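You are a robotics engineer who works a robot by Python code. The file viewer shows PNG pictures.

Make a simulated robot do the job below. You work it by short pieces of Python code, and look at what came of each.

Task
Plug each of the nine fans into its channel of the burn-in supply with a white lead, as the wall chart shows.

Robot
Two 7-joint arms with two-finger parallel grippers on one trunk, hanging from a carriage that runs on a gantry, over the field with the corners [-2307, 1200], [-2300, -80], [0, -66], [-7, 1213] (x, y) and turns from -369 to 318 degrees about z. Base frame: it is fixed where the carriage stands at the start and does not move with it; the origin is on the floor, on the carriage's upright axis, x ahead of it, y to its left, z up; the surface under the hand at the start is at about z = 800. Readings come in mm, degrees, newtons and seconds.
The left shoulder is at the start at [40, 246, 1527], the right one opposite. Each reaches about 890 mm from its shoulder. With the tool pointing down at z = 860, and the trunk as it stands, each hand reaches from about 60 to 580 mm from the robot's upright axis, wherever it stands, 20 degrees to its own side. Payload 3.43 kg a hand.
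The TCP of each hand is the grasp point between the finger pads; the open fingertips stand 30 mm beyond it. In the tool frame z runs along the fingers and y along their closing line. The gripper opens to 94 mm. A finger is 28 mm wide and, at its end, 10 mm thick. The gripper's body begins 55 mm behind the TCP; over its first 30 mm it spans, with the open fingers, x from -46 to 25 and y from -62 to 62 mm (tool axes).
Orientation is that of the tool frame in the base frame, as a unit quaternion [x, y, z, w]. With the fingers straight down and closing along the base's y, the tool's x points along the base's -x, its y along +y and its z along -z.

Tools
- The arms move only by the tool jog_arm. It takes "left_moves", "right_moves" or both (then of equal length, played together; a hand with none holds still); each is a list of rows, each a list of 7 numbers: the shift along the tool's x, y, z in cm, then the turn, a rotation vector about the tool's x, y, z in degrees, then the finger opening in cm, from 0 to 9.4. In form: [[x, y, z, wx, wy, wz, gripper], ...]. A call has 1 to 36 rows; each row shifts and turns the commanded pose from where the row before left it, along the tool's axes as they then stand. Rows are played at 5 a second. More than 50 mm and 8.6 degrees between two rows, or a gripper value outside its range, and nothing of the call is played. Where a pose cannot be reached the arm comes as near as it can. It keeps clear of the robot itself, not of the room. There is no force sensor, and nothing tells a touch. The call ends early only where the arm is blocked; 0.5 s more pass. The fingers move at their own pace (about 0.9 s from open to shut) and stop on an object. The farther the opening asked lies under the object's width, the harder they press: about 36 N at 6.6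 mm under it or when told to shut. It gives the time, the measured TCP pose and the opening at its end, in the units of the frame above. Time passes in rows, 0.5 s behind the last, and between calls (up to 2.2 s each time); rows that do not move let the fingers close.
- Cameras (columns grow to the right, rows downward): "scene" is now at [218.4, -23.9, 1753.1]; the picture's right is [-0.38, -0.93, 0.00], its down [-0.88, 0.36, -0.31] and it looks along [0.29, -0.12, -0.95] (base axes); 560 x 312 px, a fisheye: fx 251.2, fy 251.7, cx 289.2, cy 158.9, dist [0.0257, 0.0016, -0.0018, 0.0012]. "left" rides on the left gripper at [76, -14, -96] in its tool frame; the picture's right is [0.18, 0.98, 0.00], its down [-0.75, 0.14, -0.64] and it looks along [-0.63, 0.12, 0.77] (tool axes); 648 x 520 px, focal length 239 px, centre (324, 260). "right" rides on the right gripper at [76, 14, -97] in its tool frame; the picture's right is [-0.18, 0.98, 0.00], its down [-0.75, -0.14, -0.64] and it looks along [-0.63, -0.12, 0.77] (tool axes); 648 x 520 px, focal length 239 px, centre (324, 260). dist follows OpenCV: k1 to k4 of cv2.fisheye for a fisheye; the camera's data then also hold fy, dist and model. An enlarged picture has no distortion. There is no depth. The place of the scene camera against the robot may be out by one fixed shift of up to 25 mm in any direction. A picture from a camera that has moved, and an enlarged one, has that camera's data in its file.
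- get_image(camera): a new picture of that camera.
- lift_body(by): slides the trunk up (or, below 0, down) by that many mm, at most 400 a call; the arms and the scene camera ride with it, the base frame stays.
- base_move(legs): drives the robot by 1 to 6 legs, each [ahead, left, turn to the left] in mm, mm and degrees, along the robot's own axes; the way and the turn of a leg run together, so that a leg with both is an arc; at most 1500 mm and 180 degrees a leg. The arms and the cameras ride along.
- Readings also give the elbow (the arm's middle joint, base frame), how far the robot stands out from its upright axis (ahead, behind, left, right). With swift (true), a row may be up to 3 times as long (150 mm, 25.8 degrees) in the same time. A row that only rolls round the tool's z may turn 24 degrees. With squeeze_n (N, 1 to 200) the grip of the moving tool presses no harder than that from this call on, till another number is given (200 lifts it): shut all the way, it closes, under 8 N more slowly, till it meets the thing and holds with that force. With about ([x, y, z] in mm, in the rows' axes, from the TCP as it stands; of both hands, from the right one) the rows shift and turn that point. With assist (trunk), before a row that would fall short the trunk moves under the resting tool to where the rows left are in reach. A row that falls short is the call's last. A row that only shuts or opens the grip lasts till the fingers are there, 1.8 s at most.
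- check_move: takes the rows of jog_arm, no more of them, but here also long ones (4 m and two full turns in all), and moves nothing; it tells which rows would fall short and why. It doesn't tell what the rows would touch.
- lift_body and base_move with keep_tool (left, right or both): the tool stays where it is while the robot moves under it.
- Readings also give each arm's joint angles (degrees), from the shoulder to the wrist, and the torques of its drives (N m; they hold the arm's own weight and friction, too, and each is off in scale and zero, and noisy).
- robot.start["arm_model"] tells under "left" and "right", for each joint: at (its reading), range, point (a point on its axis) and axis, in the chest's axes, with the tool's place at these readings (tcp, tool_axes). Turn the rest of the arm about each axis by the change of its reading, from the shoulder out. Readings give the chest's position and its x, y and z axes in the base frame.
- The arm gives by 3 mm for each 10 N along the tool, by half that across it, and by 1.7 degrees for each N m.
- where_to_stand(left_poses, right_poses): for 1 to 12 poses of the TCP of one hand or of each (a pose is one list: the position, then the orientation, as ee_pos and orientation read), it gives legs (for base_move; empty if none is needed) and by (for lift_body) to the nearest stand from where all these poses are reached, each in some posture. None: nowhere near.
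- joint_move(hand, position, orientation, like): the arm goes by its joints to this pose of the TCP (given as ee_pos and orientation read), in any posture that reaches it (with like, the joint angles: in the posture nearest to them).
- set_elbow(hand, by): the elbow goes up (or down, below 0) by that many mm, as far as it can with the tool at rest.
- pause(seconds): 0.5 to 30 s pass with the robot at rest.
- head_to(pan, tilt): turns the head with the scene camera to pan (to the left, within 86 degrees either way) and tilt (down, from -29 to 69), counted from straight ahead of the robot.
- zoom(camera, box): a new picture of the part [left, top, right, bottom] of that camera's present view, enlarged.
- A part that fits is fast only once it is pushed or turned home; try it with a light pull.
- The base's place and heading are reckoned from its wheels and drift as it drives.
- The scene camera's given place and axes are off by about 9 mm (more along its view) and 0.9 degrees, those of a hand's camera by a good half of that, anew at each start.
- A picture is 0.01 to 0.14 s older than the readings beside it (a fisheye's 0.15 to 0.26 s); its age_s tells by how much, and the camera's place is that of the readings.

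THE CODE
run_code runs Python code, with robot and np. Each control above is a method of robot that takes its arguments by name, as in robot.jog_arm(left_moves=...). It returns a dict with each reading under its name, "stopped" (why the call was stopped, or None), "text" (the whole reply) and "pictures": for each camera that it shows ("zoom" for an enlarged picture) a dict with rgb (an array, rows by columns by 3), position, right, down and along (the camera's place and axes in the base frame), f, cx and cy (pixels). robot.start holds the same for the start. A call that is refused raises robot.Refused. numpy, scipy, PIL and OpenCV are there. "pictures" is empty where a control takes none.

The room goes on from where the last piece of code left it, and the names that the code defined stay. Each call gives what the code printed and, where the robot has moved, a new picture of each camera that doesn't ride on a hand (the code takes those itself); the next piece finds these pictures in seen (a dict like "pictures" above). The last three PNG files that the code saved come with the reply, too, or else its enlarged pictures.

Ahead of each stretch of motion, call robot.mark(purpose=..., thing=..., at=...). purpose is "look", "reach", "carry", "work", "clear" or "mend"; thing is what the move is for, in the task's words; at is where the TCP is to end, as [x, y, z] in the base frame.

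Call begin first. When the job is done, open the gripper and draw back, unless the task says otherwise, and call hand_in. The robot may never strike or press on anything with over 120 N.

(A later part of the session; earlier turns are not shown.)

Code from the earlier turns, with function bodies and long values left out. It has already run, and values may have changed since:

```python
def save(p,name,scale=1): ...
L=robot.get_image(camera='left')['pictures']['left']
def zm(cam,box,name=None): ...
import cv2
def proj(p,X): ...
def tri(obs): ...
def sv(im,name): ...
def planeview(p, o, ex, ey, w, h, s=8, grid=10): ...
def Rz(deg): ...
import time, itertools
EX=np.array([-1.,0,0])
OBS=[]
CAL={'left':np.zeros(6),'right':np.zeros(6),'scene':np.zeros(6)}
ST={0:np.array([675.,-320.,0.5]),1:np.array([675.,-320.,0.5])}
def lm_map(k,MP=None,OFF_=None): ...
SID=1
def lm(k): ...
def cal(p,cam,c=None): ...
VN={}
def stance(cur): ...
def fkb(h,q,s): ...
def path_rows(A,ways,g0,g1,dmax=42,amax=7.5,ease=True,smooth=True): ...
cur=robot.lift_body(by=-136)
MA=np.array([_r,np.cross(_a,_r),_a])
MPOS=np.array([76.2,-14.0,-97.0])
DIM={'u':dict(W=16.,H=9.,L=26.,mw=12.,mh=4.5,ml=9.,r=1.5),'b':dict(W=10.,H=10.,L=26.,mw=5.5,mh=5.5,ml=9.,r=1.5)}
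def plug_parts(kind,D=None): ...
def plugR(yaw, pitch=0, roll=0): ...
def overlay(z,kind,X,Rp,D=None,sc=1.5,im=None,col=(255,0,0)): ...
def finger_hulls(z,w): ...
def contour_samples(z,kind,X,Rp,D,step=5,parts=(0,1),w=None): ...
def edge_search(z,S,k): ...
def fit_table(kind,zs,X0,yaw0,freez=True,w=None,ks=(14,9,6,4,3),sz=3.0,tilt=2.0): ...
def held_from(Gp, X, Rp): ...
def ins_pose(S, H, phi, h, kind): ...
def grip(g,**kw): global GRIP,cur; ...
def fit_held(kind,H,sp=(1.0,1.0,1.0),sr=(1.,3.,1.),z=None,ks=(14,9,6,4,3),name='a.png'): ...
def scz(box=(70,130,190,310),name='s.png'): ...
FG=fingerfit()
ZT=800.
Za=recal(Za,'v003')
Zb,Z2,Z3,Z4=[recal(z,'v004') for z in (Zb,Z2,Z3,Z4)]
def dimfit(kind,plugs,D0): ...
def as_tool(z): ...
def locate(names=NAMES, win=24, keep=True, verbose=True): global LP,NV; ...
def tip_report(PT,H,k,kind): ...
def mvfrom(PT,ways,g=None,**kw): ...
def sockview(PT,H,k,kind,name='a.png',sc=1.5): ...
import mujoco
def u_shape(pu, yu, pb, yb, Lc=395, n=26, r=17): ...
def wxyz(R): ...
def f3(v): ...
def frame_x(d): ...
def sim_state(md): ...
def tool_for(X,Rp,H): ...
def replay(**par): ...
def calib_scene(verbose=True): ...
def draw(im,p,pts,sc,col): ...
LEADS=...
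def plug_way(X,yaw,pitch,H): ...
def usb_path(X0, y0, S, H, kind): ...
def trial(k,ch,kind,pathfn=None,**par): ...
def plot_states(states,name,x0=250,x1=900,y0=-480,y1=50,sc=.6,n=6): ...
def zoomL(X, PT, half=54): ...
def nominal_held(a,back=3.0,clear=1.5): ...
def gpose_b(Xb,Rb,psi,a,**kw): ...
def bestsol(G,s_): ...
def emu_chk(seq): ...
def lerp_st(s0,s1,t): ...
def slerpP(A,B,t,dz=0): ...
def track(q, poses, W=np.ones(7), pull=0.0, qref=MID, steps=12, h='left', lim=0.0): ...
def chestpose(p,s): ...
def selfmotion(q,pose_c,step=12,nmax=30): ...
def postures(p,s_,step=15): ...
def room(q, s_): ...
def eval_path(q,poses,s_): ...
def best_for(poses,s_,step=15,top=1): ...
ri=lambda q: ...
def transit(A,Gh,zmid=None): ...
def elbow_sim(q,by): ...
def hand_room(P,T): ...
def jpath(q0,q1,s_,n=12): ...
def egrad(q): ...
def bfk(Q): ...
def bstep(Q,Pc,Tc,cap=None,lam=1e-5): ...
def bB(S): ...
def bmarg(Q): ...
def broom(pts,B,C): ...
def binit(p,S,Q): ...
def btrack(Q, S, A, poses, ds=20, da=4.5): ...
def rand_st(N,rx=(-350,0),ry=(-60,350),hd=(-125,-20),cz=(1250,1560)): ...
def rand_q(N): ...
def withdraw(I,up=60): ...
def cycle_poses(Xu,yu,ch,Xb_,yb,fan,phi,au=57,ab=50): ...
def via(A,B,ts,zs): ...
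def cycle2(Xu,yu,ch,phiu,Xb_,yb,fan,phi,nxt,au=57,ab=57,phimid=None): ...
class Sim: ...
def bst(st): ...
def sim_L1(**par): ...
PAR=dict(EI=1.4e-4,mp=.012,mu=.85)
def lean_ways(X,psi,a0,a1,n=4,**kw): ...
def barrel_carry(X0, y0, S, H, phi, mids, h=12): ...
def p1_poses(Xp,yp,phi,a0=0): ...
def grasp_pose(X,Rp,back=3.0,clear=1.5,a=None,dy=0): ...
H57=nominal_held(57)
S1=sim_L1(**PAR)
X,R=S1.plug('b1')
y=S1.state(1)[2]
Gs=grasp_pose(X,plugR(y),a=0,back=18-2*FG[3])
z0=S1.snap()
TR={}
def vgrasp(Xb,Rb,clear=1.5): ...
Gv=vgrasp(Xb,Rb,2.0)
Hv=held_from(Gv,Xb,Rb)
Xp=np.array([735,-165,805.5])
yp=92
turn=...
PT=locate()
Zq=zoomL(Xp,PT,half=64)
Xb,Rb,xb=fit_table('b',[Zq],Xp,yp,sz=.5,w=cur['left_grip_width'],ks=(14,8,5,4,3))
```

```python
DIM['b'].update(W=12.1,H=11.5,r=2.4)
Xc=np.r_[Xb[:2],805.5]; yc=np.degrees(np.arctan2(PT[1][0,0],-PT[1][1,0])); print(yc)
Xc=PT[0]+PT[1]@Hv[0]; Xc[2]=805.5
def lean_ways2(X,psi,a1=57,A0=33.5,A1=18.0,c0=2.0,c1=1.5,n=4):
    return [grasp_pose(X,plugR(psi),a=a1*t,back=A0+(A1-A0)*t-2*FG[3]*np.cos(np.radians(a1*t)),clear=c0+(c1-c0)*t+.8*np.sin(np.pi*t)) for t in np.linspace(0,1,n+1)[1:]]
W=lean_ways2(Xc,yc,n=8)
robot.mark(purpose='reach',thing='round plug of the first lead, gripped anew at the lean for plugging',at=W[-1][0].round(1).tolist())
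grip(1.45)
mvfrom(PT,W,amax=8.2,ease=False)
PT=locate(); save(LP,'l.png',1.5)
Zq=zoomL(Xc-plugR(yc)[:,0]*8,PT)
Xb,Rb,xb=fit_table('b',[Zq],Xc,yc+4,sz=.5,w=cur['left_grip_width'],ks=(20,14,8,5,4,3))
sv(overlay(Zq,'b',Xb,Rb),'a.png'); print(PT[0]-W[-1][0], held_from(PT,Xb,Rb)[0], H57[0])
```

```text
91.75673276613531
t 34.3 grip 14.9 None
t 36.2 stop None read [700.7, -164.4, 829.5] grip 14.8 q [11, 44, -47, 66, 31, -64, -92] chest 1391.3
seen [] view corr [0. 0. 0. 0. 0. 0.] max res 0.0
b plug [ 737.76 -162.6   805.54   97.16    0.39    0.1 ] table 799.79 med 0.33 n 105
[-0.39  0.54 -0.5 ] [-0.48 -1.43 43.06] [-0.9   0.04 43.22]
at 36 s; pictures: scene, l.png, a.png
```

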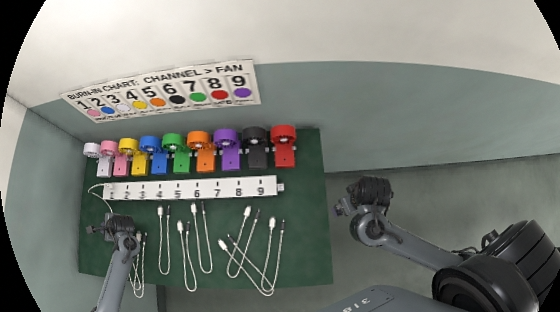

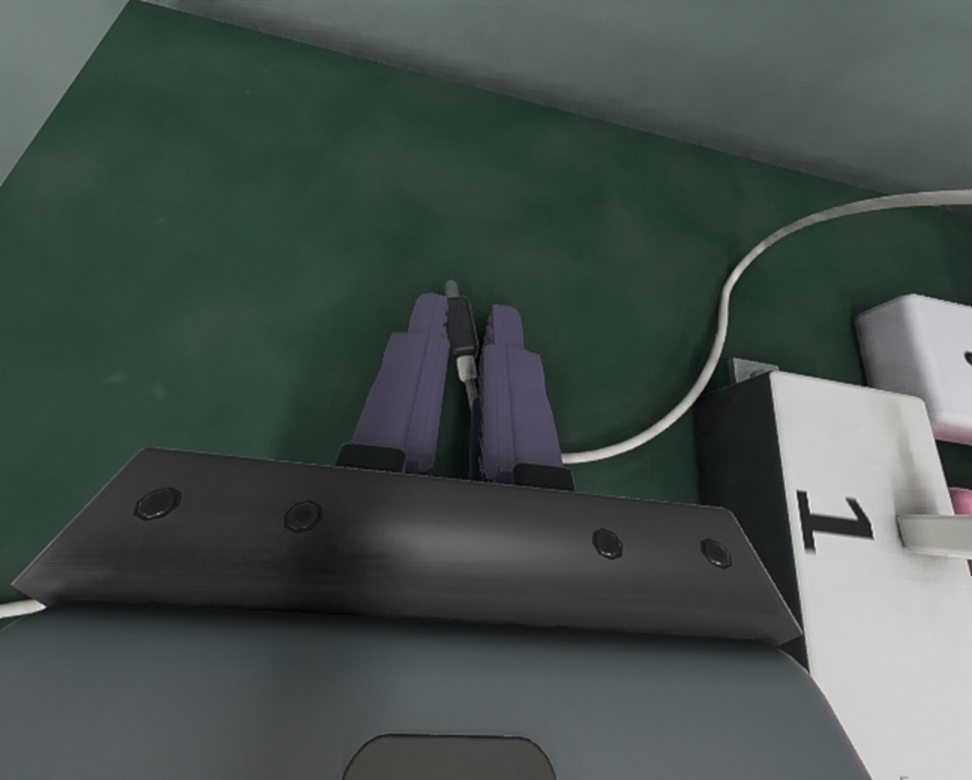

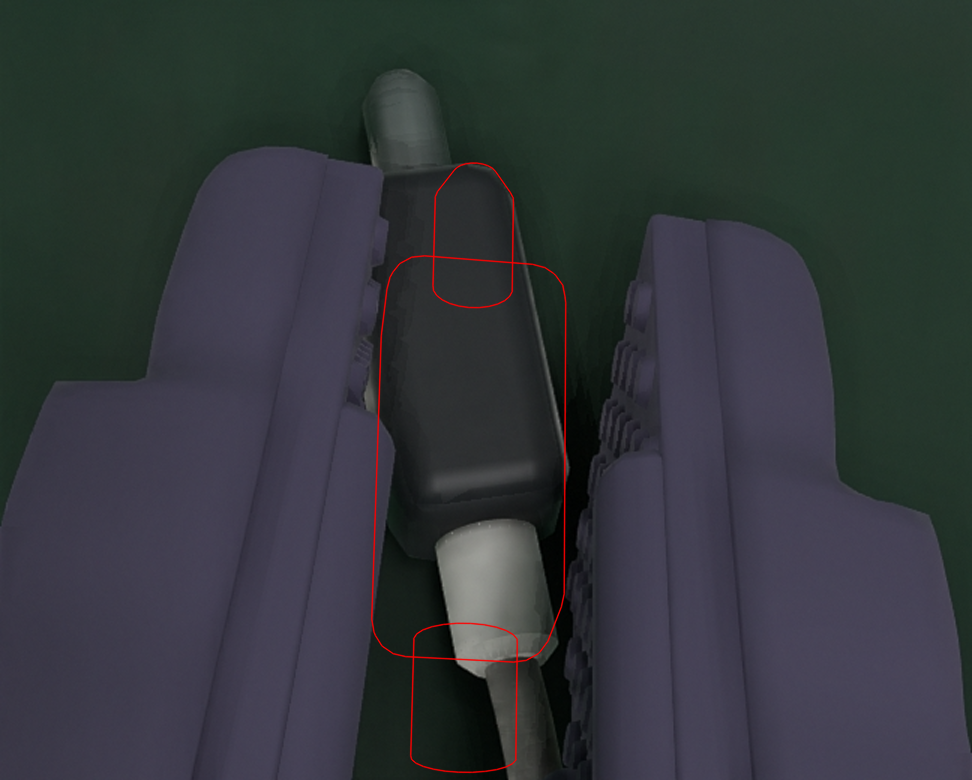

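```python
def coarse(kind,z,X0,yaw0,w=None,rng_=(14,10,27),step=(1.,1.,3.),blur=2.5):
    X0=np.array([X0[0],X0[1],ZT+DIM[kind]['H']/2]); R0=plugR(yaw0); D=DIM[kind]
    S=contour_samples(z,kind,X0,R0,D,step=7,parts=(0,1,2)); ps=plug_parts(kind,D)
    if len(S)<10: return X0,yaw0
    M=np.array([ps[pi][i]*(1-t)+ps[pi][j]*t for pi,i,j,t,q,n in S]); N0=np.array([s_[5] for s_ in S]); edge_search(z,S[:2],2)
    F=cv2.GaussianBlur(z['feat'],(0,0),blur); gx=cv2.Sobel(F,cv2.CV_32F,1,0)/8; gy=cv2.Sobel(F,cv2.CV_32F,0,1)/8
    vis=np.ones(F.shape[:2],np.uint8)
    if w is not None and 'tool' in z:
        for h in finger_hulls(z,w): cv2.fillConvexPoly(vis,h.astype(np.int32),0)
        vis=cv2.erode(vis,np.ones((9,9),np.uint8))
    da,dl=np.meshgrid(np.arange(-rng_[0],rng_[0]+.1,step[0]),np.arange(-rng_[1],rng_[1]+.1,step[1])); off=da.ravel()[:,None]*R0[:,0]+dl.ravel()[:,None]*R0[:,1]; best=(-1,)
    for dy in np.arange(-rng_[2],rng_[2]+.1,step[2]):
        R=plugR(yaw0+dy); Xc=X0-R0[:,0]*13+R[:,0]*13; Pw=Xc+M@R.T
        uv=np.nan_to_num(proj(z,Pw[None]+off[:,None]),nan=-9); u=uv[...,0].astype(int); v=uv[...,1].astype(int); ok=(u>=0)&(v>=0)&(u<F.shape[1])&(v<F.shape[0]); u=np.clip(u,0,F.shape[1]-1); v=np.clip(v,0,F.shape[0]-1)
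        c,s_=np.cos(np.radians(dy)),np.sin(np.radians(dy)); Nn=N0@np.array([[c,-s_],[s_,c]])
        g=np.linalg.norm(gx[v,u]*Nn[None,:,0,None]+gy[v,u]*Nn[None,:,1,None],axis=2); ok&=vis[v,u]>0
        sc=(np.minimum(g,5)*ok).sum(1)/(ok.sum(1)*.6+.4*len(M)); i=sc.argmax()
        if sc[i]>best[0]: best=(sc[i],Xc+off[i],yaw0+dy)
    return best[1],best[2]
Xi,yi=coarse('b',Zq,Xc,yc+10,w=14.8); print(Xi,yi)
Xb,Rb,xb=fit_table('b',[Zq],Xi,yi,sz=.5,w=14.8,ks=(8,5,4,3))
sv(overlay(Zq,'b',Xb,Rb),'a.png'); print(held_from(PT,Xb,Rb)[0], H57[0])
```

```text
[ 743.76 -157.89  805.75] 107.75673276613531
b plug [ 744.74 -157.7   804.88  108.47   -0.41   -0.54] table 799.13 med 0.45 n 102
[ 2.83 -6.13 49.4 ] [-0.9   0.04 43.22]
at 36 s; pictures: a.png
```

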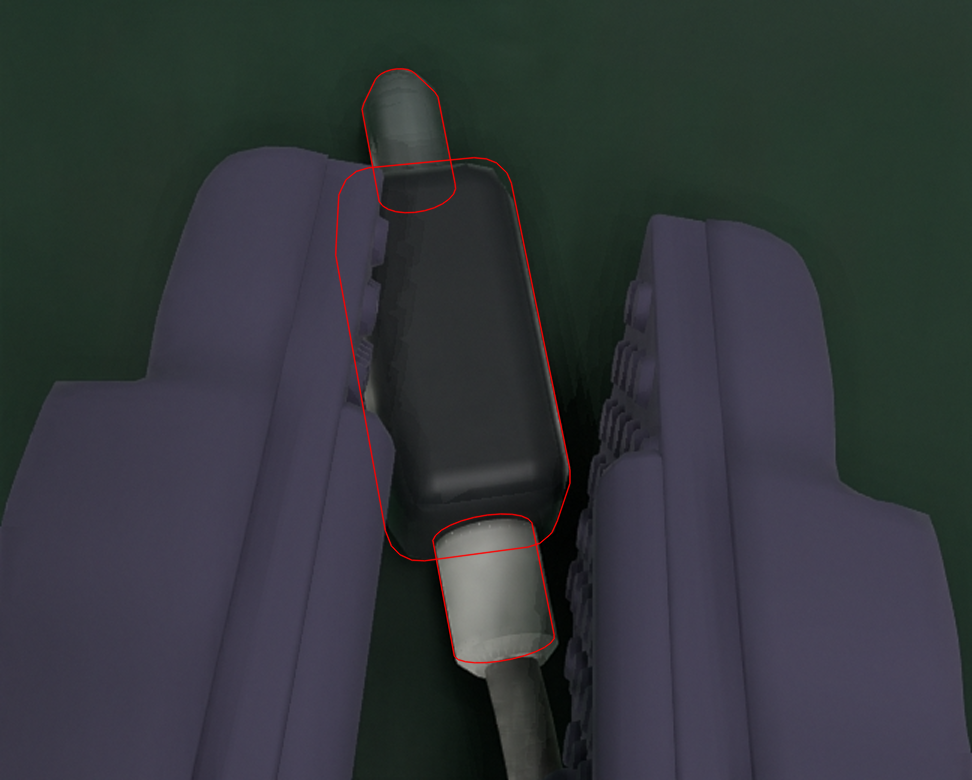

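```python
Gb=grasp_pose(np.r_[Xb[:2],805.5],plugR(xb[3]),back=2.0,clear=2.0-(805.5-Xb[2])*.5)
mvfrom(PT,[Gb],g=1.85,amax=7,ease=False)
PT=locate(); save(LP,'l.png',1.5)
Zq=zoomL(Xb-Rb[:,0]*8,PT)
Xi,yi=coarse('b',Zq,Xb,xb[3]+5,w=cur['left_grip_width'])
Xb,Rb,xb=fit_table('b',[Zq],Xi,yi,sz=.5,w=cur['left_grip_width'],ks=(8,5,4,3))
sv(overlay(Zq,'b',Xb,Rb),'a.png'); print(held_from(PT,Xb,Rb)[0], H57[0])
```

```text
t 37.4 stop None read [709.9, -169.0, 830.4] grip 18.8 q [19, 36, -44, 53, 31, -74, -89] chest 1391.3
seen [] view corr [0. 0. 0. 0. 0. 0.] max res 0.0
b plug [ 745.82 -155.29  804.63  111.65   -0.77    0.52] table 798.88 med 0.32 n 155
[-1.48 -2.01 44.78] [-0.9   0.04 43.22]
at 37 s; pictures: scene, l.png, a.png
```

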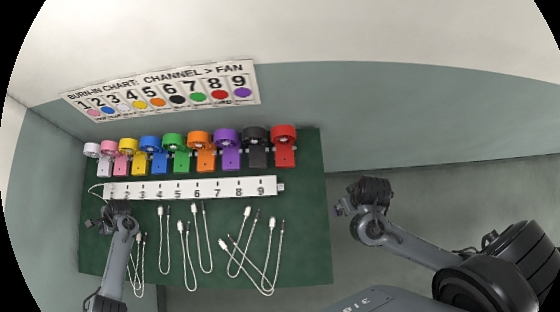

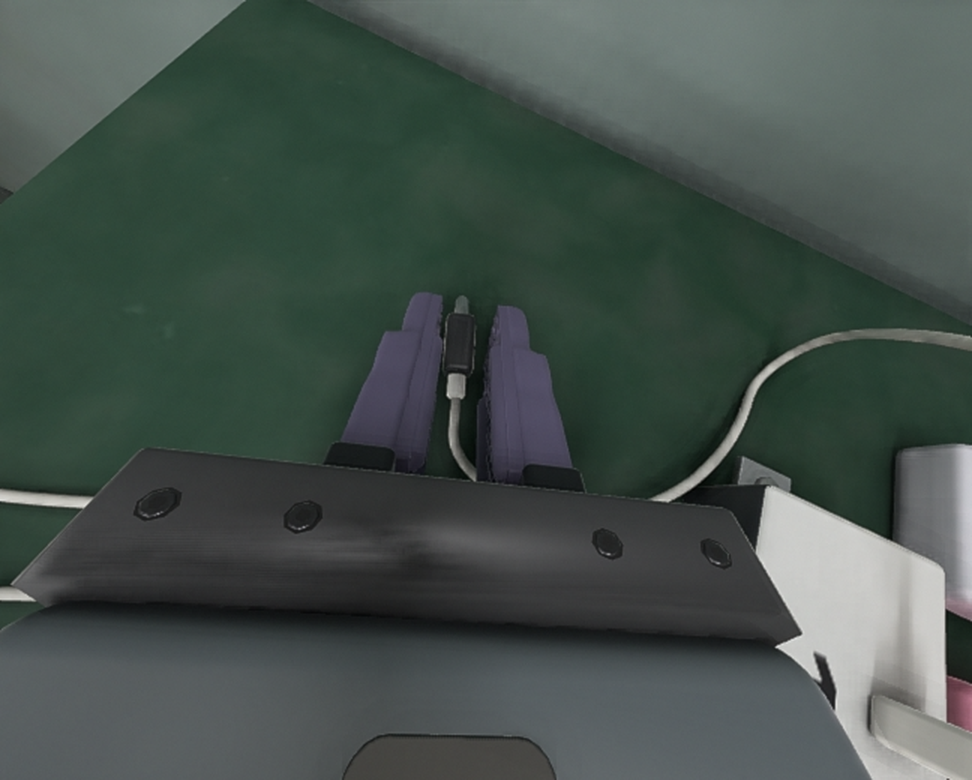

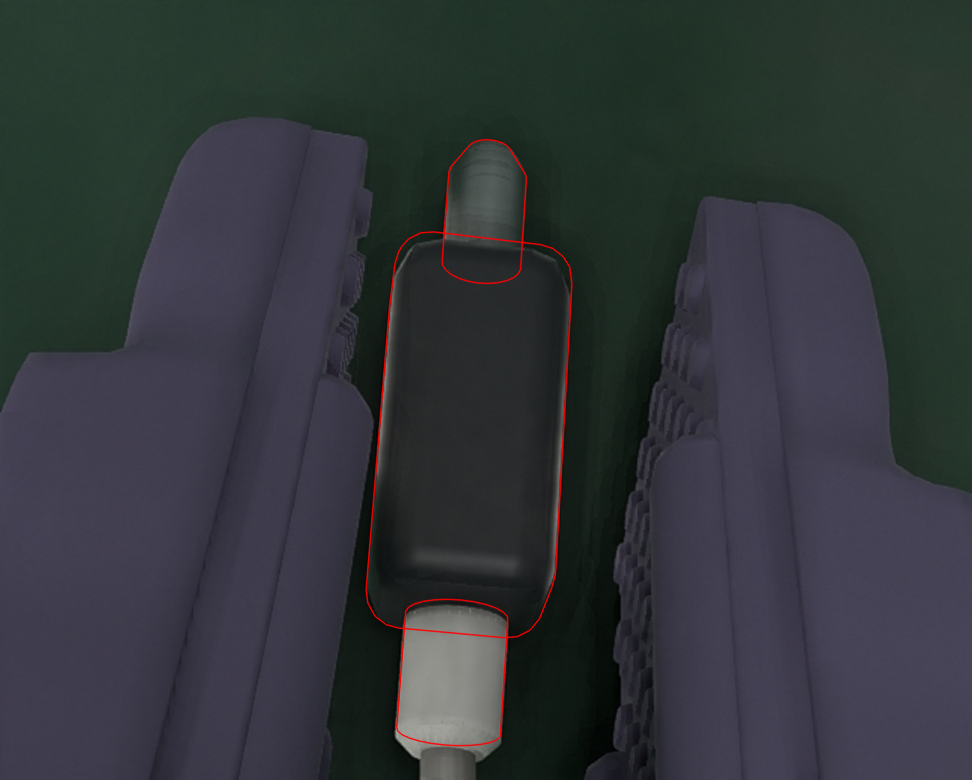

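```python
DIM['b'].update(W=12.1,H=12.1,L=25.9,r=3.1,ml=9.1)
xb_,ib=dimfit('b',[((701.84,-177.7,-5.57),[Za]),((533,-151.4,-10.4),[Z3]),((625.9,-173.3,12.4),[Z2]),((745.6,-155.2,111.6),[Zq])],DIM['b'])
D=dict(DIM['b']); D.update(zip(['W','H','L','mw','ml','r'],xb_[1:7])); DIM['b']=D
Xb,Rb,xb=fit_table('b',[Zq],(745.6,-155.2),111.6,sz=.7,w=cur['left_grip_width'],ks=(6,4,3))
sv(overlay(Zq,'b',Xb,Rb),'b.png')
Hp=held_from(PT,Xb,plugR(np.degrees(np.arctan2(PT[1][0,0],-PT[1][1,0])))); Hp[0][1]=0; print(Hp[0])
grip(0)
HELD=fit_held('b',Hp,sp=(1,.5,.2),sr=(.3,1,.5))
```

```text
b table 800.0 {'W': 12.08, 'H': 12.14, 'L': 25.59, 'mw': 5.5, 'ml': 9.36, 'r': 3.09} [[ 701.84 -177.68   -5.6 ]
 [ 533.04 -151.36  -10.33]
 [ 625.93 -173.26   12.5 ]
 [ 744.68 -155.66  111.63]] 0.06006442112757502 482 [0.01 0.02 0.1  0.06 0.03 0.05 0.08]
b plug [ 744.81 -155.62  805.85  111.64   -0.13    0.15] table 799.78 med 0.06 n 153
[-1.04  0.   43.23]
t 38.2 grip 10.8 None
held shift(d,w,u) [ 0.24 -0.24  0.12] turn [-0.02 -0.88 -0.38] sd [0.14 0.03 0.24 0.42 0.42 0.22] med 0.47 n 59 X [-0.8   0.24 43.36] tilt 56.0
at 38 s; pictures: scene, b.png, a.png
```

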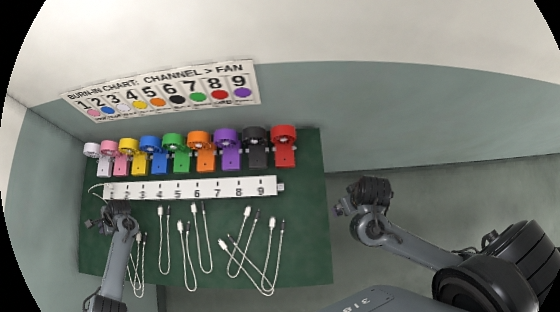

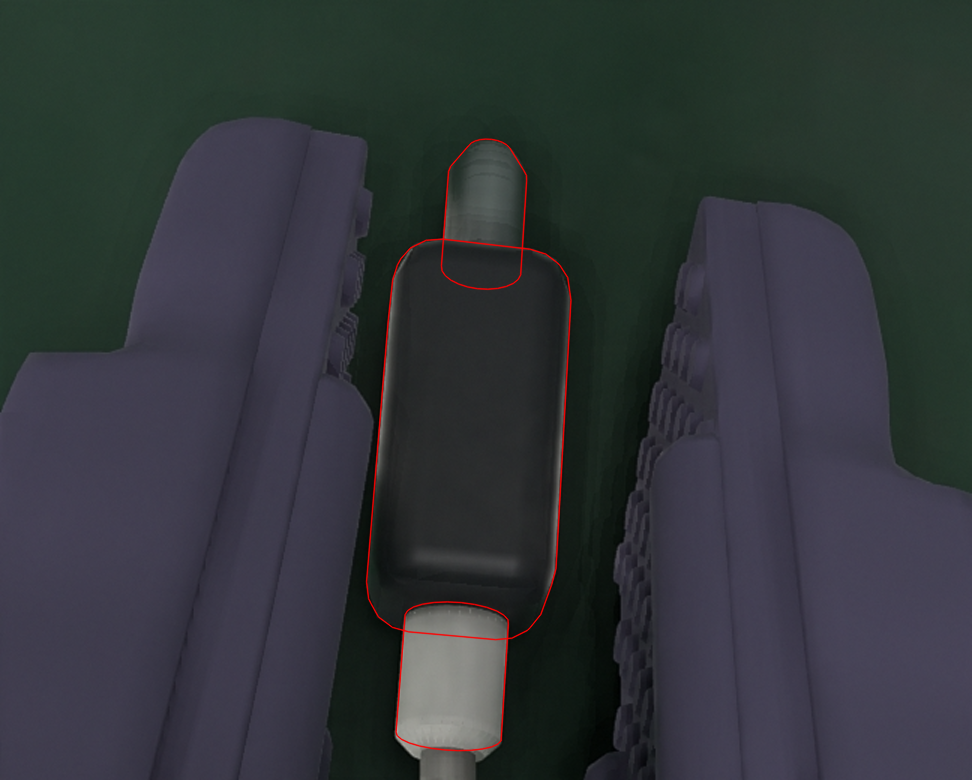

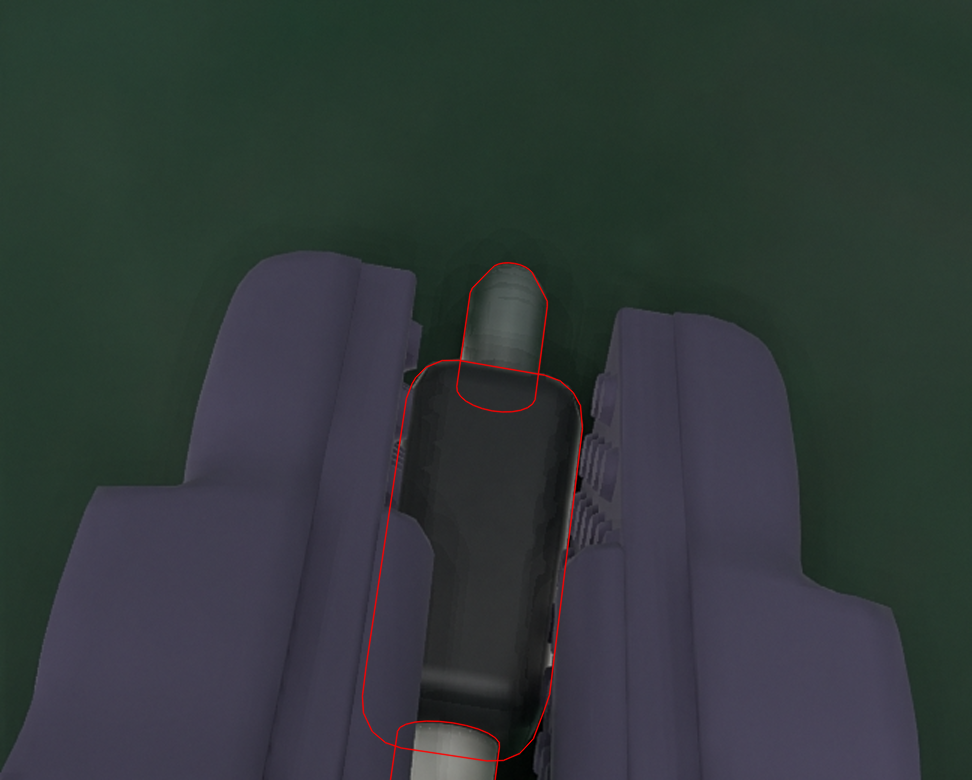

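```python
def oldview(vid):
    m=dict([o[4] for o in OBS if o[0]==(vid,'left')][0]); m.update(f=238.9,cx=324,cy=260); return cal(m,'left',CAL['left']+VN[(vid,'left')])
v2,v3=oldview('v002'),oldview('v003')
for nm,a_,b_ in (('pink',(393,166),(561,148)),('white',(340,256),(464,128)),('yellow',(463,68),(652,168))):
    hub=tri([(v2,np.array(a_)/1.5),(v3,np.array(b_)/1.5)]); print(nm,hub)
im=planeview(cal(L,'left'),[662,-462,900],EX,np.array([0,0,-1.]),260,160,s=4,grid=20); sv(im,'a.png')
```

```text
pink (array([ 661.64, -432.77,  896.2 ]), [0.98, 0.98])
white (array([ 751.4 , -422.25,  902.3 ]), [1.47, 1.47])
yellow (array([ 572.5 , -430.62,  898.34]), [0.63, 0.63])
at 38 s; pictures: a.png
```

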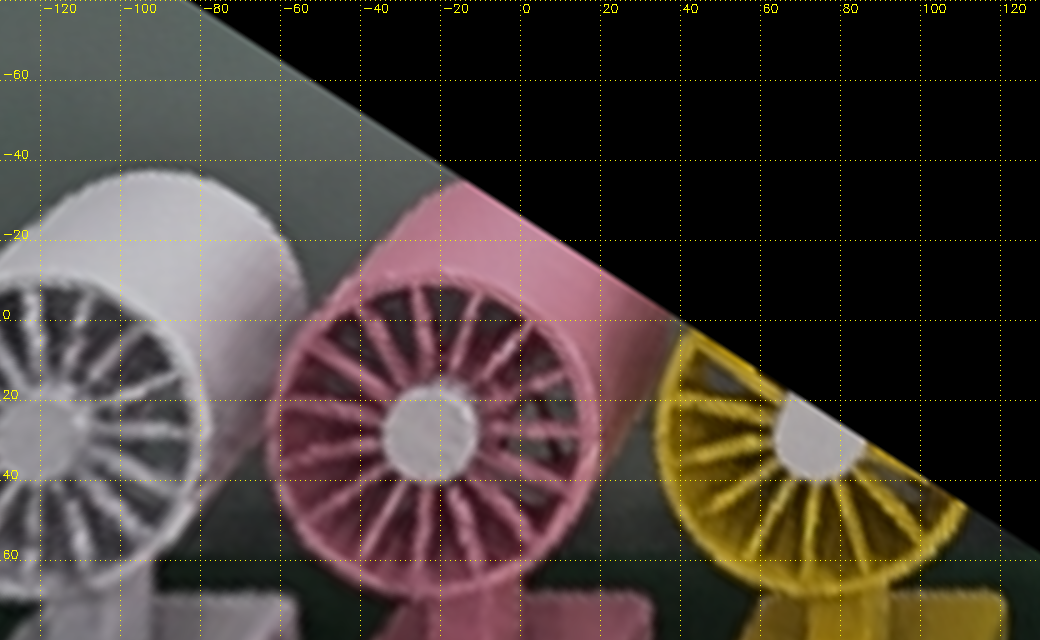

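```python
import inspect
def boxpts(lo,hi,st=8):
    ax=[np.linspace(l,h,max(2,int((h-l)/st)+1)) for l,h in zip(lo,hi)]; g=np.stack(np.meshgrid(*ax,indexing='ij'),-1).reshape(-1,3)
    return g[((g==lo)|(g==hi)).any(1)]
def hand_pts(w):
    cam=boxpts(np.array([-17,-17,-30.]),np.array([17,17,3.]))@MA+MPOS+MA.T@CAL['left'][:3]
    an=np.linspace(0,2*np.pi,20,endpoint=False); wr=np.array([[48*np.cos(t),48*np.sin(t),z] for t in an for z in (-125,-145,-165)]+[[60*np.cos(t)*np.cos(p),60*np.sin(t)*np.cos(p),-190+60*np.sin(p)] for t in an for p in (-.6,0,.6)])
    f=np.vstack([boxpts(np.array([-14,w/2,0.]),np.array([14,w/2+11,30.3]),5),boxpts(np.array([-14,w/2,-55.]),np.array([14,w/2+15,0]))])
    return {'finger':np.vstack([f,f*[1,-1,1]]),'body':np.vstack([boxpts(np.array([-26,-62,-120.]),np.array([25,62,-55.])),boxpts(np.array([-46,-22,-100.]),np.array([-25,22,-55.]))]),'cam':cam,'wrist':wr}
DONE=['u1']
def dbox(X,lo,hi):
    d=np.maximum(np.array(lo)-X,X-np.array(hi)); return np.linalg.norm(np.maximum(d,0),axis=1)+np.minimum(d.max(1),0)
def obstacles(Xb_,skip=()):
    X=(Xb_-[ST[SID][0],ST[SID][1],0])@Rz(ST[SID][2]); o={}
    o['bench']=dbox(X,(-760,-215,760),(200,328,800)); o['strip']=dbox(X,(-612,-21,800),(52,49,840)); o['wall']=np.minimum(205-X[:,0],X[:,1]+210)
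    fx=(X[:,0]-80+45)%90-45; fx=np.where(X[:,0]>80,X[:,0]-80,np.where(X[:,0]<-640,X[:,0]+640,fx))
    o['fan']=dbox(np.c_[fx,X[:,1:]],(-32,-160,800),(32,-45,826)); o['head']=dbox(np.c_[np.hypot(fx,X[:,2]-897),X[:,1],0*fx],(-1,-156,-99),(40,-113,99))
    for k in DONE:
        if k in skip: continue
        c=lm_map(k); o[k]=np.minimum(dbox(X-c,(-6,-8,0),(6,8,26)),dbox(X-c,(-3.5,-3.5,0),(3.5,3.5,37)))
    return o
def clearance(A,ways,w,held=None,skip=(),lim=14):
    _,pl=path_rows(A,ways,0,0,dmax=10,amax=2.5,ease=False); HPn=hand_pts(w)
    if held is not None: HPn['plug']=held[0]+boxpts(np.array([-26,-7,-5.]),np.array([9,7,5.]),5)@held[1].T
    out={}
    for i,(P,T) in enumerate(pl):
        for nm,pts in HPn.items():
            for k,d in obstacles(P+pts@T.T,skip).items():
                v=d.min()
                if v<lim and v<out.get((nm,k),(1e9,))[0]: out[nm,k]=(round(float(v),1),round(i/len(pl),2))
    return out
def armcheck(A,ways):
    q=np.array(cur['left_joint angles']); s_=stance(cur); Pm=fkb('left',q,s_)[:2]
    _,pl=path_rows(A,ways,0,0); pl=[(p+Pm[0]-A[0],T) for p,T in pl]
    qq,ms,sp=btrack(q[None],np.array([s_]),Pm,pl); return 'margin %d step %d end %s'%(ms[-1,0],sp[0],ri(qq[-1,0]))
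HELD=(HELD[0],Hp[1])
Xp=PT[0]+PT[1]@HELD[0]; yp=np.degrees(np.arctan2(PT[1][0,0],-PT[1][1,0]))
W=barrel_carry(Xp,yp,lm('pink'),HELD,60,[(Xp+[0,-8,35],.05,15),((722,-268,890),.6,55),((690,-352,888),.97,85)],h=10)
print(armcheck(PT,W+[ins_pose(lm('pink'),HELD,60,-9,'b')])); print(clearance(PT,W,11,HELD)); print(clearance(W[-1],[ins_pose(lm('pink'),HELD,60,-9.3,'b')],11,lim=30))
```

```text
margin 14 step 6 end [40, -7, 61, 57, 19, -47, -67]
{('finger', 'bench'): (9.1, 0.0), ('plug', 'bench'): (6.9, 0.0), ('plug', 'fan'): (10.0, 0.98)}
{('finger', 'strip'): (17.7, 0.5), ('finger', 'fan'): (2.9, 0.5), ('finger', 'head'): (28.8, 0.0), ('finger', 'u1'): (17.8, 0.5), ('body', 'u1'): (21.2, 0.5), ('finger', 'bench'): (28.9, 0.5)}
at 38 s; pictures: none, as the robot has not moved
```

```python
robot.mark(purpose='carry',thing='round plug of the first lead to the pink fan',at=ins_pose(lm('pink'),HELD,60,-9,'b')[0].round(1).tolist())
mvfrom(PT,W,dmax=35,amax=8.2)
PT=locate(); save(LP,'l.png',1.5); tip_report(PT,HELD,'pink','b'); z=sockview(PT,HELD,'pink','b')
```

```text
t 42.5 stop None read [649.2, -369.7, 882.1] grip 10.8 q [40, -8, 59, 61, 22, -50, -68] chest 1391.5
seen ['white', 'pink', 'yellow'] view corr [-0.38  1.09  1.01  0.07 -0.01  0.04] max res 0.3
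tip - socket [-0.03 -1.56  9.9 ] axis [-0.1  0.2] yaw of width -60.2
at 42 s; pictures: scene, l.png, a.png
```

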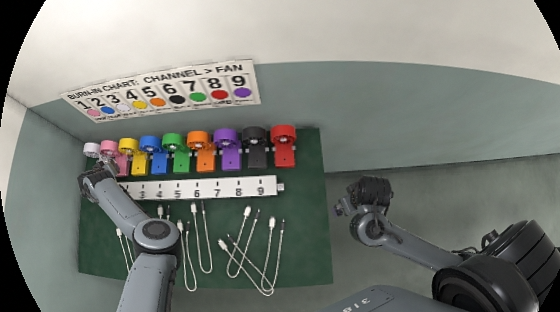

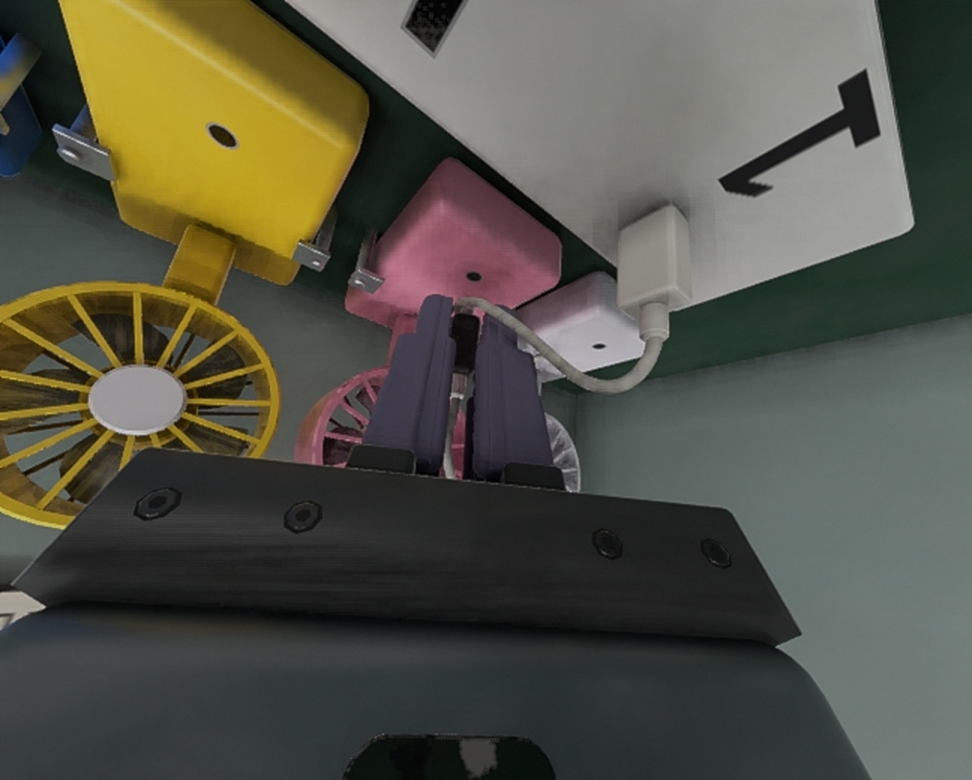

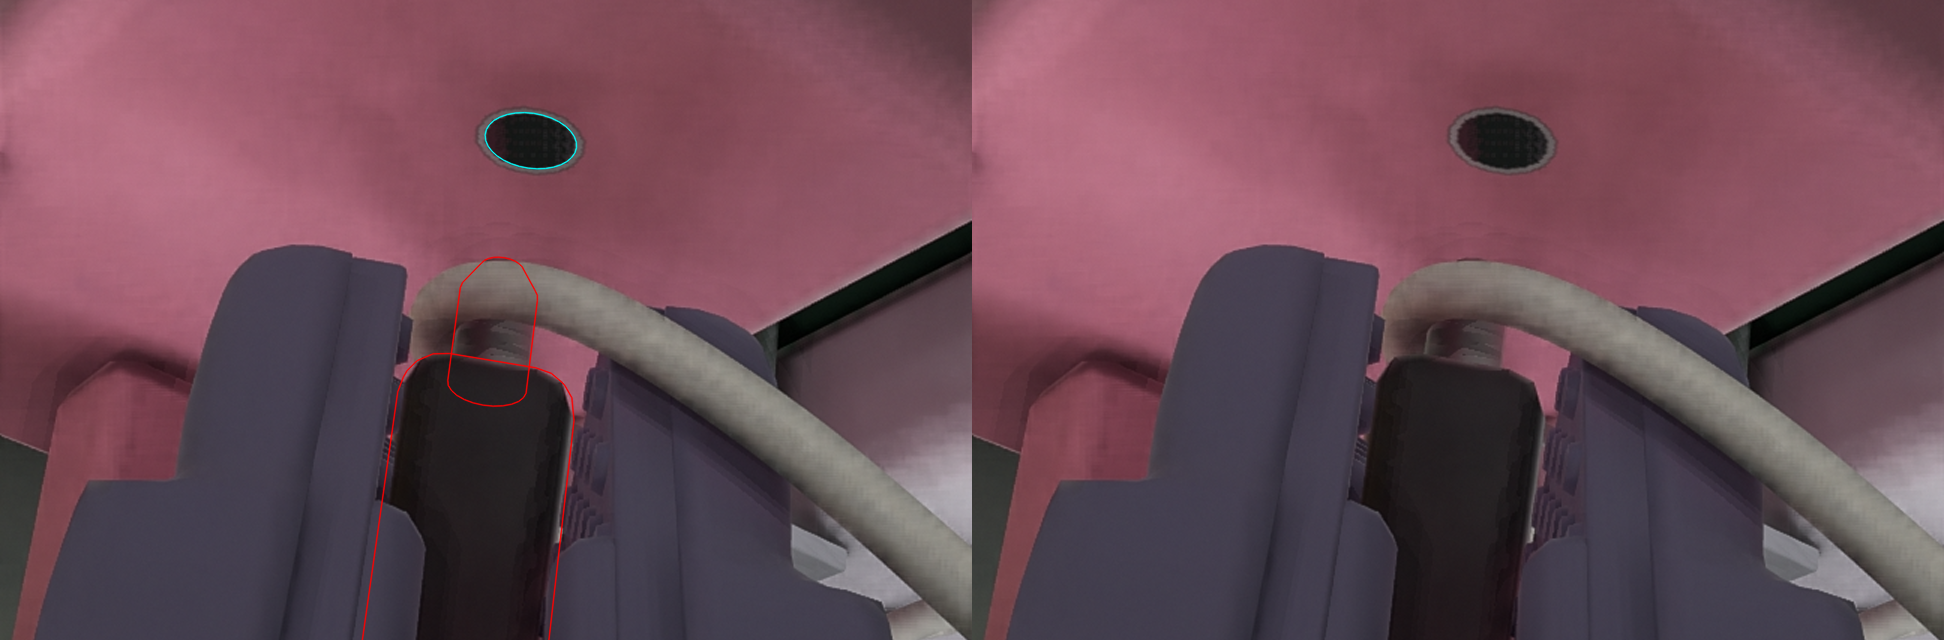

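```python
zs=scz((80,130,140,190),'s.png')
z=robot.zoom(camera='left',box=[230,150,470,342])['pictures']['zoom']; save(z,'a.png',1.6)
src=inspect.getsource(Sim) if False else None
```

```text
at 42 s; pictures: s.png, a.png
```

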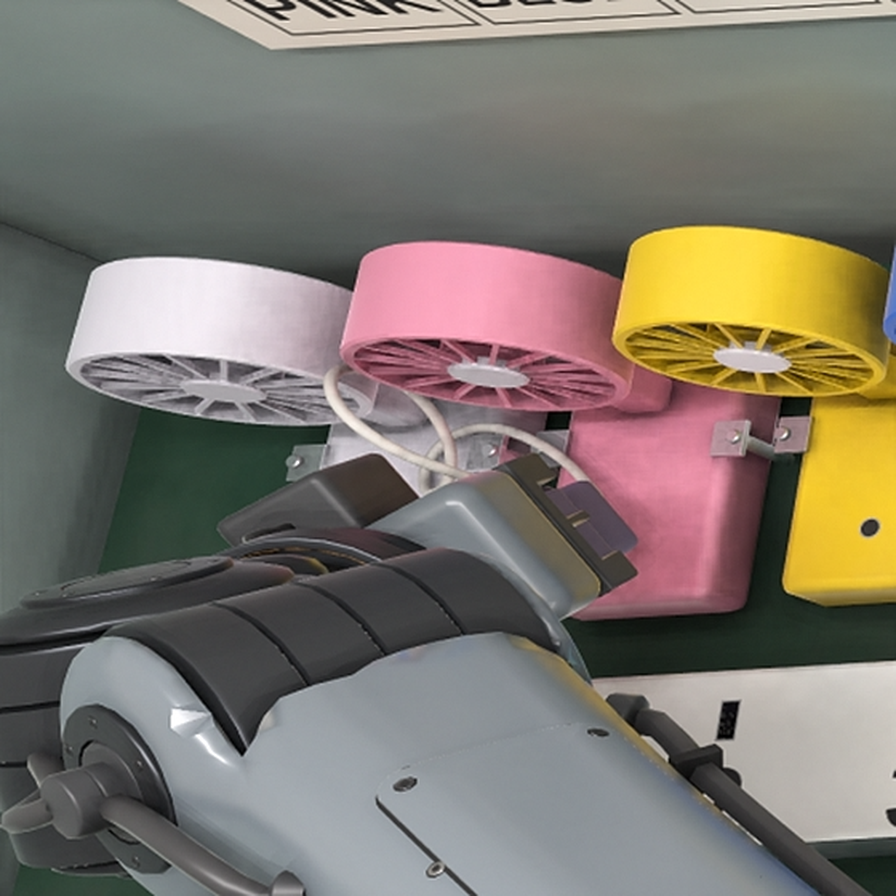

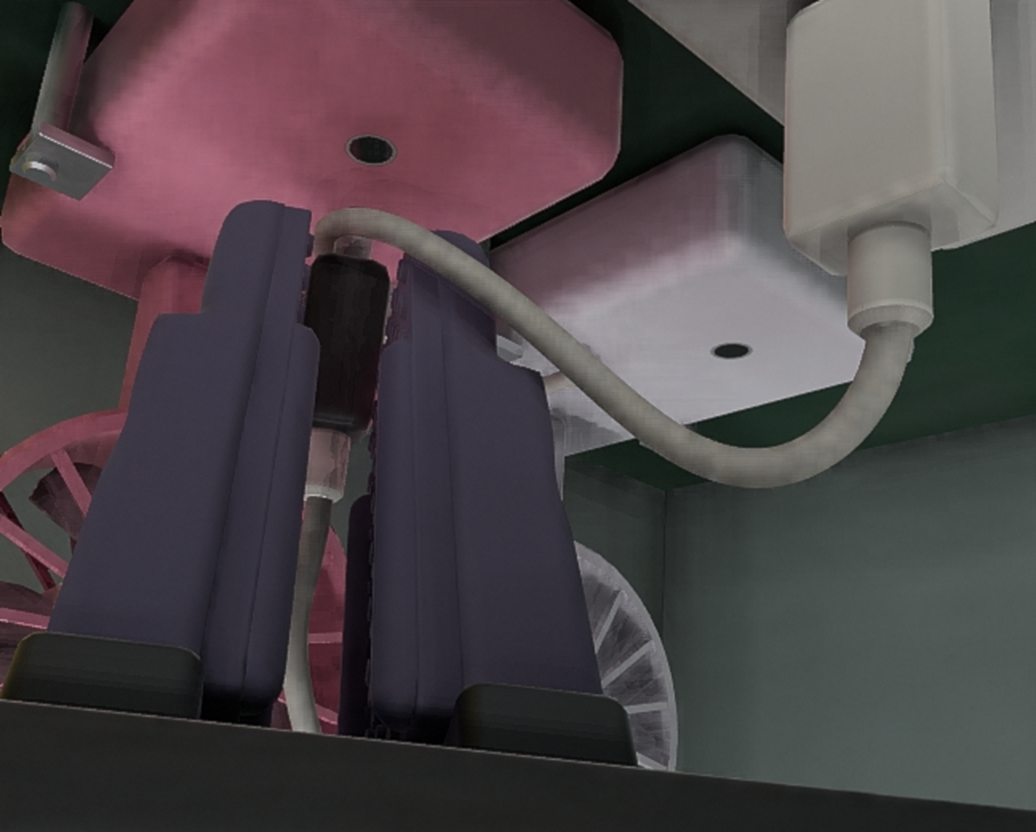

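```python
def _init(s,ks,EI=1.4e-4,rho=0.018,mp=0.012,mu=0.85,Lc=395,n=24,leads=None,muh=None):
    s.n=n; s.ks=ks; body='';eq=''; leads=leads or LEADS
    for j,k in enumerate(ks):
        pu,yu,pb,yb=leads[k]; pu=np.array(pu,float);pb=np.array(pb,float); zz=806.2+(5*ZORD.get(k,0) if len(ks)>1 else 0)
        pts=u_shape(pu,yu,pb,yb,Lc,n)/1000; pts[:,2]=zz/1000; l=np.linalg.norm(pts[1]-pts[0]); kk=EI/l; dmp=kk*0.04
        Ru=plugR(yu); Xu=np.r_[pu,zz]/1000; Rb=plugR(yb); Xb=np.r_[pb,zz]/1000
        t='<body name="u%d" pos="%s" quat="%s"><freejoint/><geom type="box" size=".013 .008 .0055" pos="-.013 0 0" mass="%g" class="c"/><geom type="capsule" fromto="-.026 0 0 -.032 0 0" size=".003" mass=".0003" class="c"/><geom type="box" size=".0045 .006 .002" pos=".0045 0 0" mass=".0003" contype="4" conaffinity="0"/>'%(k,f3(Xu),f3(wxyz(Ru)),mp)
        jt='<joint type="ball" stiffness="%g" damping="%g" armature="2e-7"/>'%(kk,dmp); Pp,Rp_=Xu,Ru
        for i in range(n):
            Ri=frame_x(pts[i+1]-pts[i]); li=np.linalg.norm(pts[i+1]-pts[i])
            t+='<body name="c%d_%d" pos="%s" quat="%s">%s<geom type="capsule" fromto="0 0 0 %g 0 0" size=".0018" mass="%g" class="c"/>'%(k,i,f3(Rp_.T@(pts[i]-Pp)),f3(wxyz(Rp_.T@Ri)),jt,li,rho*li); Pp,Rp_=pts[i],Ri
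        t+='<body name="b%d" pos="%s" quat="%s"><geom type="box" size=".013 .006 .006" pos="-.013 0 0" mass="%g" class="c"/><geom type="capsule" fromto="-.026 0 0 -.032 0 0" size=".003" mass=".0003" class="c"/><geom type="capsule" fromto="0 0 0 .0065 0 0" size=".0027" mass=".0003" contype="4" conaffinity="0"/></body>'%(k,f3(Rp_.T@(Xb-Pp)),f3(wxyz(Rp_.T@Rb)),mp*.85)+'</body>'*(n+1)
        body+=t
        for e in 'ub':
            body+='<body name="m%s%d" mocap="true"/>'%(e,k); eq+='<weld name="%s%d" body1="m%s%d" body2="%s%d" relpose="0 0 0 1 0 0 0" active="false" solref="0.005 1" solimp="0.99 0.999 0.001"/>'%(e,k,e,k,e,k)
    env='<geom type="box" size=".48 .265 .02" pos=".39 -.255 .78"/><geom type="box" size=".332 .035 .02" pos=".392 -.304 .82"/><geom type="box" size=".01 .5 .3" pos=".885 -.1 1"/><geom type="box" size=".6 .01 .3" pos=".4 -.535 1"/><geom type="box" size=".33 .002 .015" pos=".392 -.2712 .816" conaffinity="6"/>'
    for j in range(9): env+='<geom type="box" size=".032 .055 .013" pos="%g -.418 .813"/><geom type="cylinder" size=".039 .02" euler="90 0 0" pos="%g -.452 .897"/><geom type="box" size=".008 .006 .02" pos="%g -.455 .845"/>'%((.752-.09*j,)*3)
    hand='<body name="h" mocap="true" pos="0 0 2"><geom type="box" size=".025 .062 .032" pos="0 0 -.087"/><geom type="box" size=".012 .021 .025" pos="-.034 0 -.080"/><geom type="cylinder" size=".045 .06" pos="0 0 -.175"/><geom type="box" size=".016 .016 .012" pos=".079 -.008 -.1" euler="0 -39 0"/></body>'+''.join('<body name="f%d" mocap="true" pos="0 0 2"><geom type="box" size=".014 .0055 .0425" pos="0 0 -.0125"/></body>'%i for i in (0,1))
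    xml='<mujoco><option timestep="0.002" integrator="implicitfast" cone="elliptic" impratio="3"/><default><geom friction="%g 0.001 0.0001" solref="0.006 1" contype="1" conaffinity="2"/><default class="c"><geom contype="2" conaffinity="7"/></default></default><worldbody>%s%s%s</worldbody><equality>%s</equality></mujoco>'%(mu,env,hand,body,eq)
    s.m=mujoco.MjModel.from_xml_string(xml); s.d=mujoco.MjData(s.m); s.held=None; s.gap=26; s.A=(np.array([0,0,2000.]),np.eye(3)); s.wait(.5)
ZORD={}; Sim.__init__=_init
def bst(st): return 'barrel %s yaw %d pitch %d U %s'%(ri(st[1]),st[2],st[3],ri(st[0][len(st[0])//2]))
def sim_to_hover(**par):
    S1=sim_L1(**par); X,R=S1.plug('b1'); y=S1.state(1)[2]
    Gs=vgrasp(X,plugR(y)); S1.gap=20; S1.move([(Gs[0]+[-10,-20,60],Gs[1]),Gs]); S1.grab('b1')
    S1.move([plug_way(p,y_,0,S1.H) for p,y_ in (((692,-156,818),-145),((706,-143,820),-185),((724,-145,816),-232),((745,-156,806.3),109-360))]); S1.let(gap=14)
    X,R=S1.plug('b1'); S1.sethand(*grasp_pose(X,plugR(109))); S1.grab('b1'); S1.pre=S1.snap()
    S1.move(barrel_carry(X,109,lm('pink'),S1.H,60,[(X+[0,-8,35],.05,15),((722,-268,890),.6,55),((690,-352,888),.97,85)],h=10),settle=.5); return S1
def simview(S_,p,sc=1.0,im=None,col=(0,255,255)):
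    im=cv2.resize(p['rgb'],None,fx=sc,fy=sc) if im is None else im
    for st_ in S_.states(): draw(im,p,st_[0],sc,col)
    return im
def fullL(PT):
    q=as_tool(LP); z=dict(q); z['position']=PT[0]+PT[1]@q['position']
    for k in ('right','down','along'): z[k]=PT[1]@q[k]
    z['tool']=PT; return z
t0=time.time(); SA=sim_to_hover(); SB=sim_to_hover(EI=1.1e-4,mp=.009); print(time.time()-t0)
zs=cal(zm('scene',[80,130,140,190]),'scene')
im=simview(SA,fullL(PT),1.5); sv(simview(SB,fullL(PT),1.5,im,(255,255,0)),'a.png'); im=simview(SA,zs,1.5); sv(simview(SB,zs,1.5,im,(255,255,0)),'b.png')
```

```text
13.54930329322815
at 42 s; pictures: a.png, b.png
```

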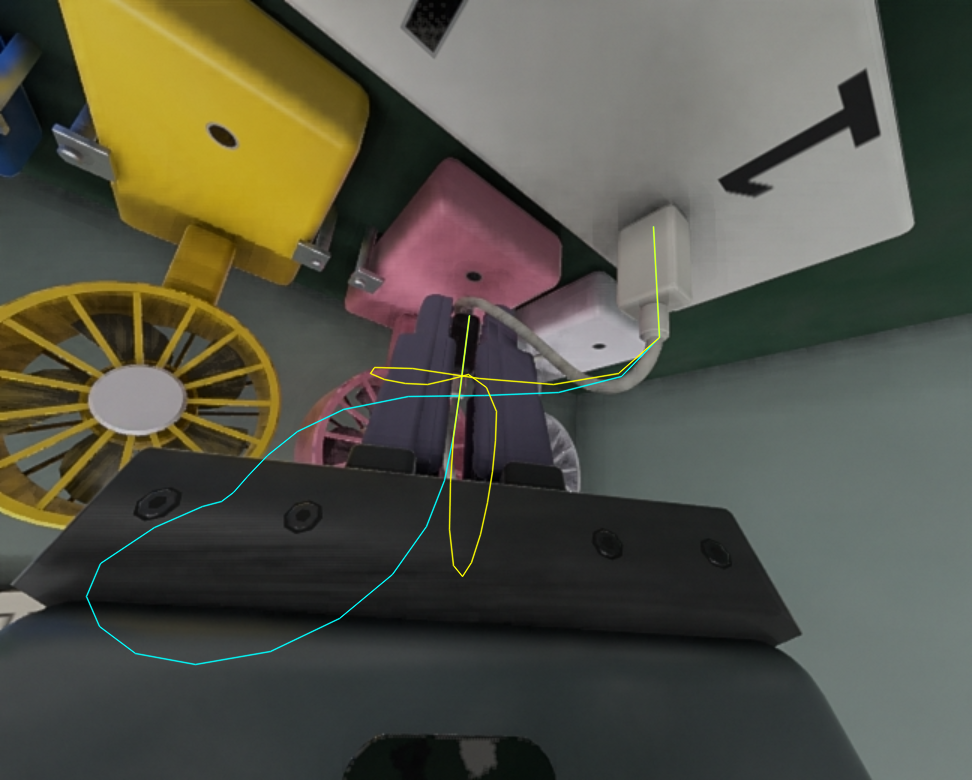

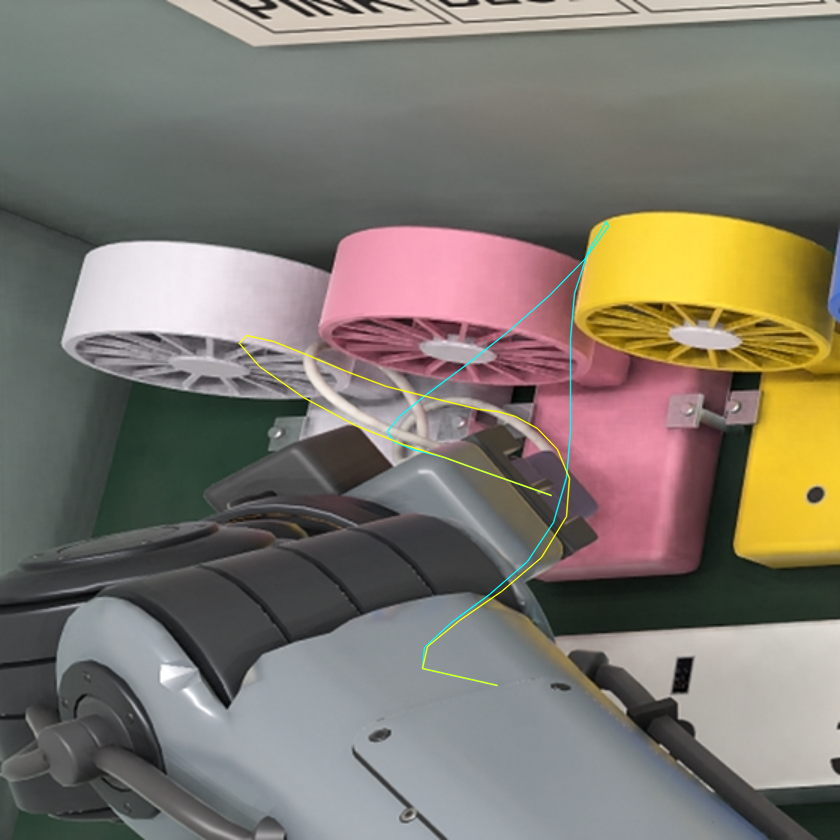

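```python
def hook(S_):
    m,d=S_.m,S_.d; P,T=S_.A; Xb_,Rb_=S_.plug('b1')
    tgt=Xb_+Rb_[:,0]*3.5-T[:,1]*5.2; low=tgt+[0,0,-10]
    ids=[m.body('c1_%d'%i).id for i in (6,7)]
    for goal,tt in ((tgt-Rb_[:,2]*-25+[0,0,-6],.5),(low,.5),(tgt,.5)):
        for k in range(int(tt/.002)):
            for j,b in enumerate(ids):
                g_=(goal+Rb_[:,2]*(8 if j==0 else -8))/1000; v=np.zeros(6); mujoco.mj_objectVelocity(m,d,mujoco.mjtObj.mjOBJ_XBODY,b,v,0)
                d.xfrc_applied[b,:3]=np.clip(60*(g_-d.xpos[b])-.15*v[3:],-1,1)
            mujoco.mj_step(m,d)
    d.xfrc_applied[:]=0; S_.wait(.8)
for S_ in (SA,SB): S_.hov=S_.snap(); hook(S_); S_.hk=S_.snap()
im=simview(SA,fullL(PT),1.5); sv(simview(SB,fullL(PT),1.5,im,(255,255,0)),'a.png'); im=simview(SA,zs,1.5); sv(simview(SB,zs,1.5,im,(255,255,0)),'b.png')
```

```text
at 42 s; pictures: a.png, b.png
```

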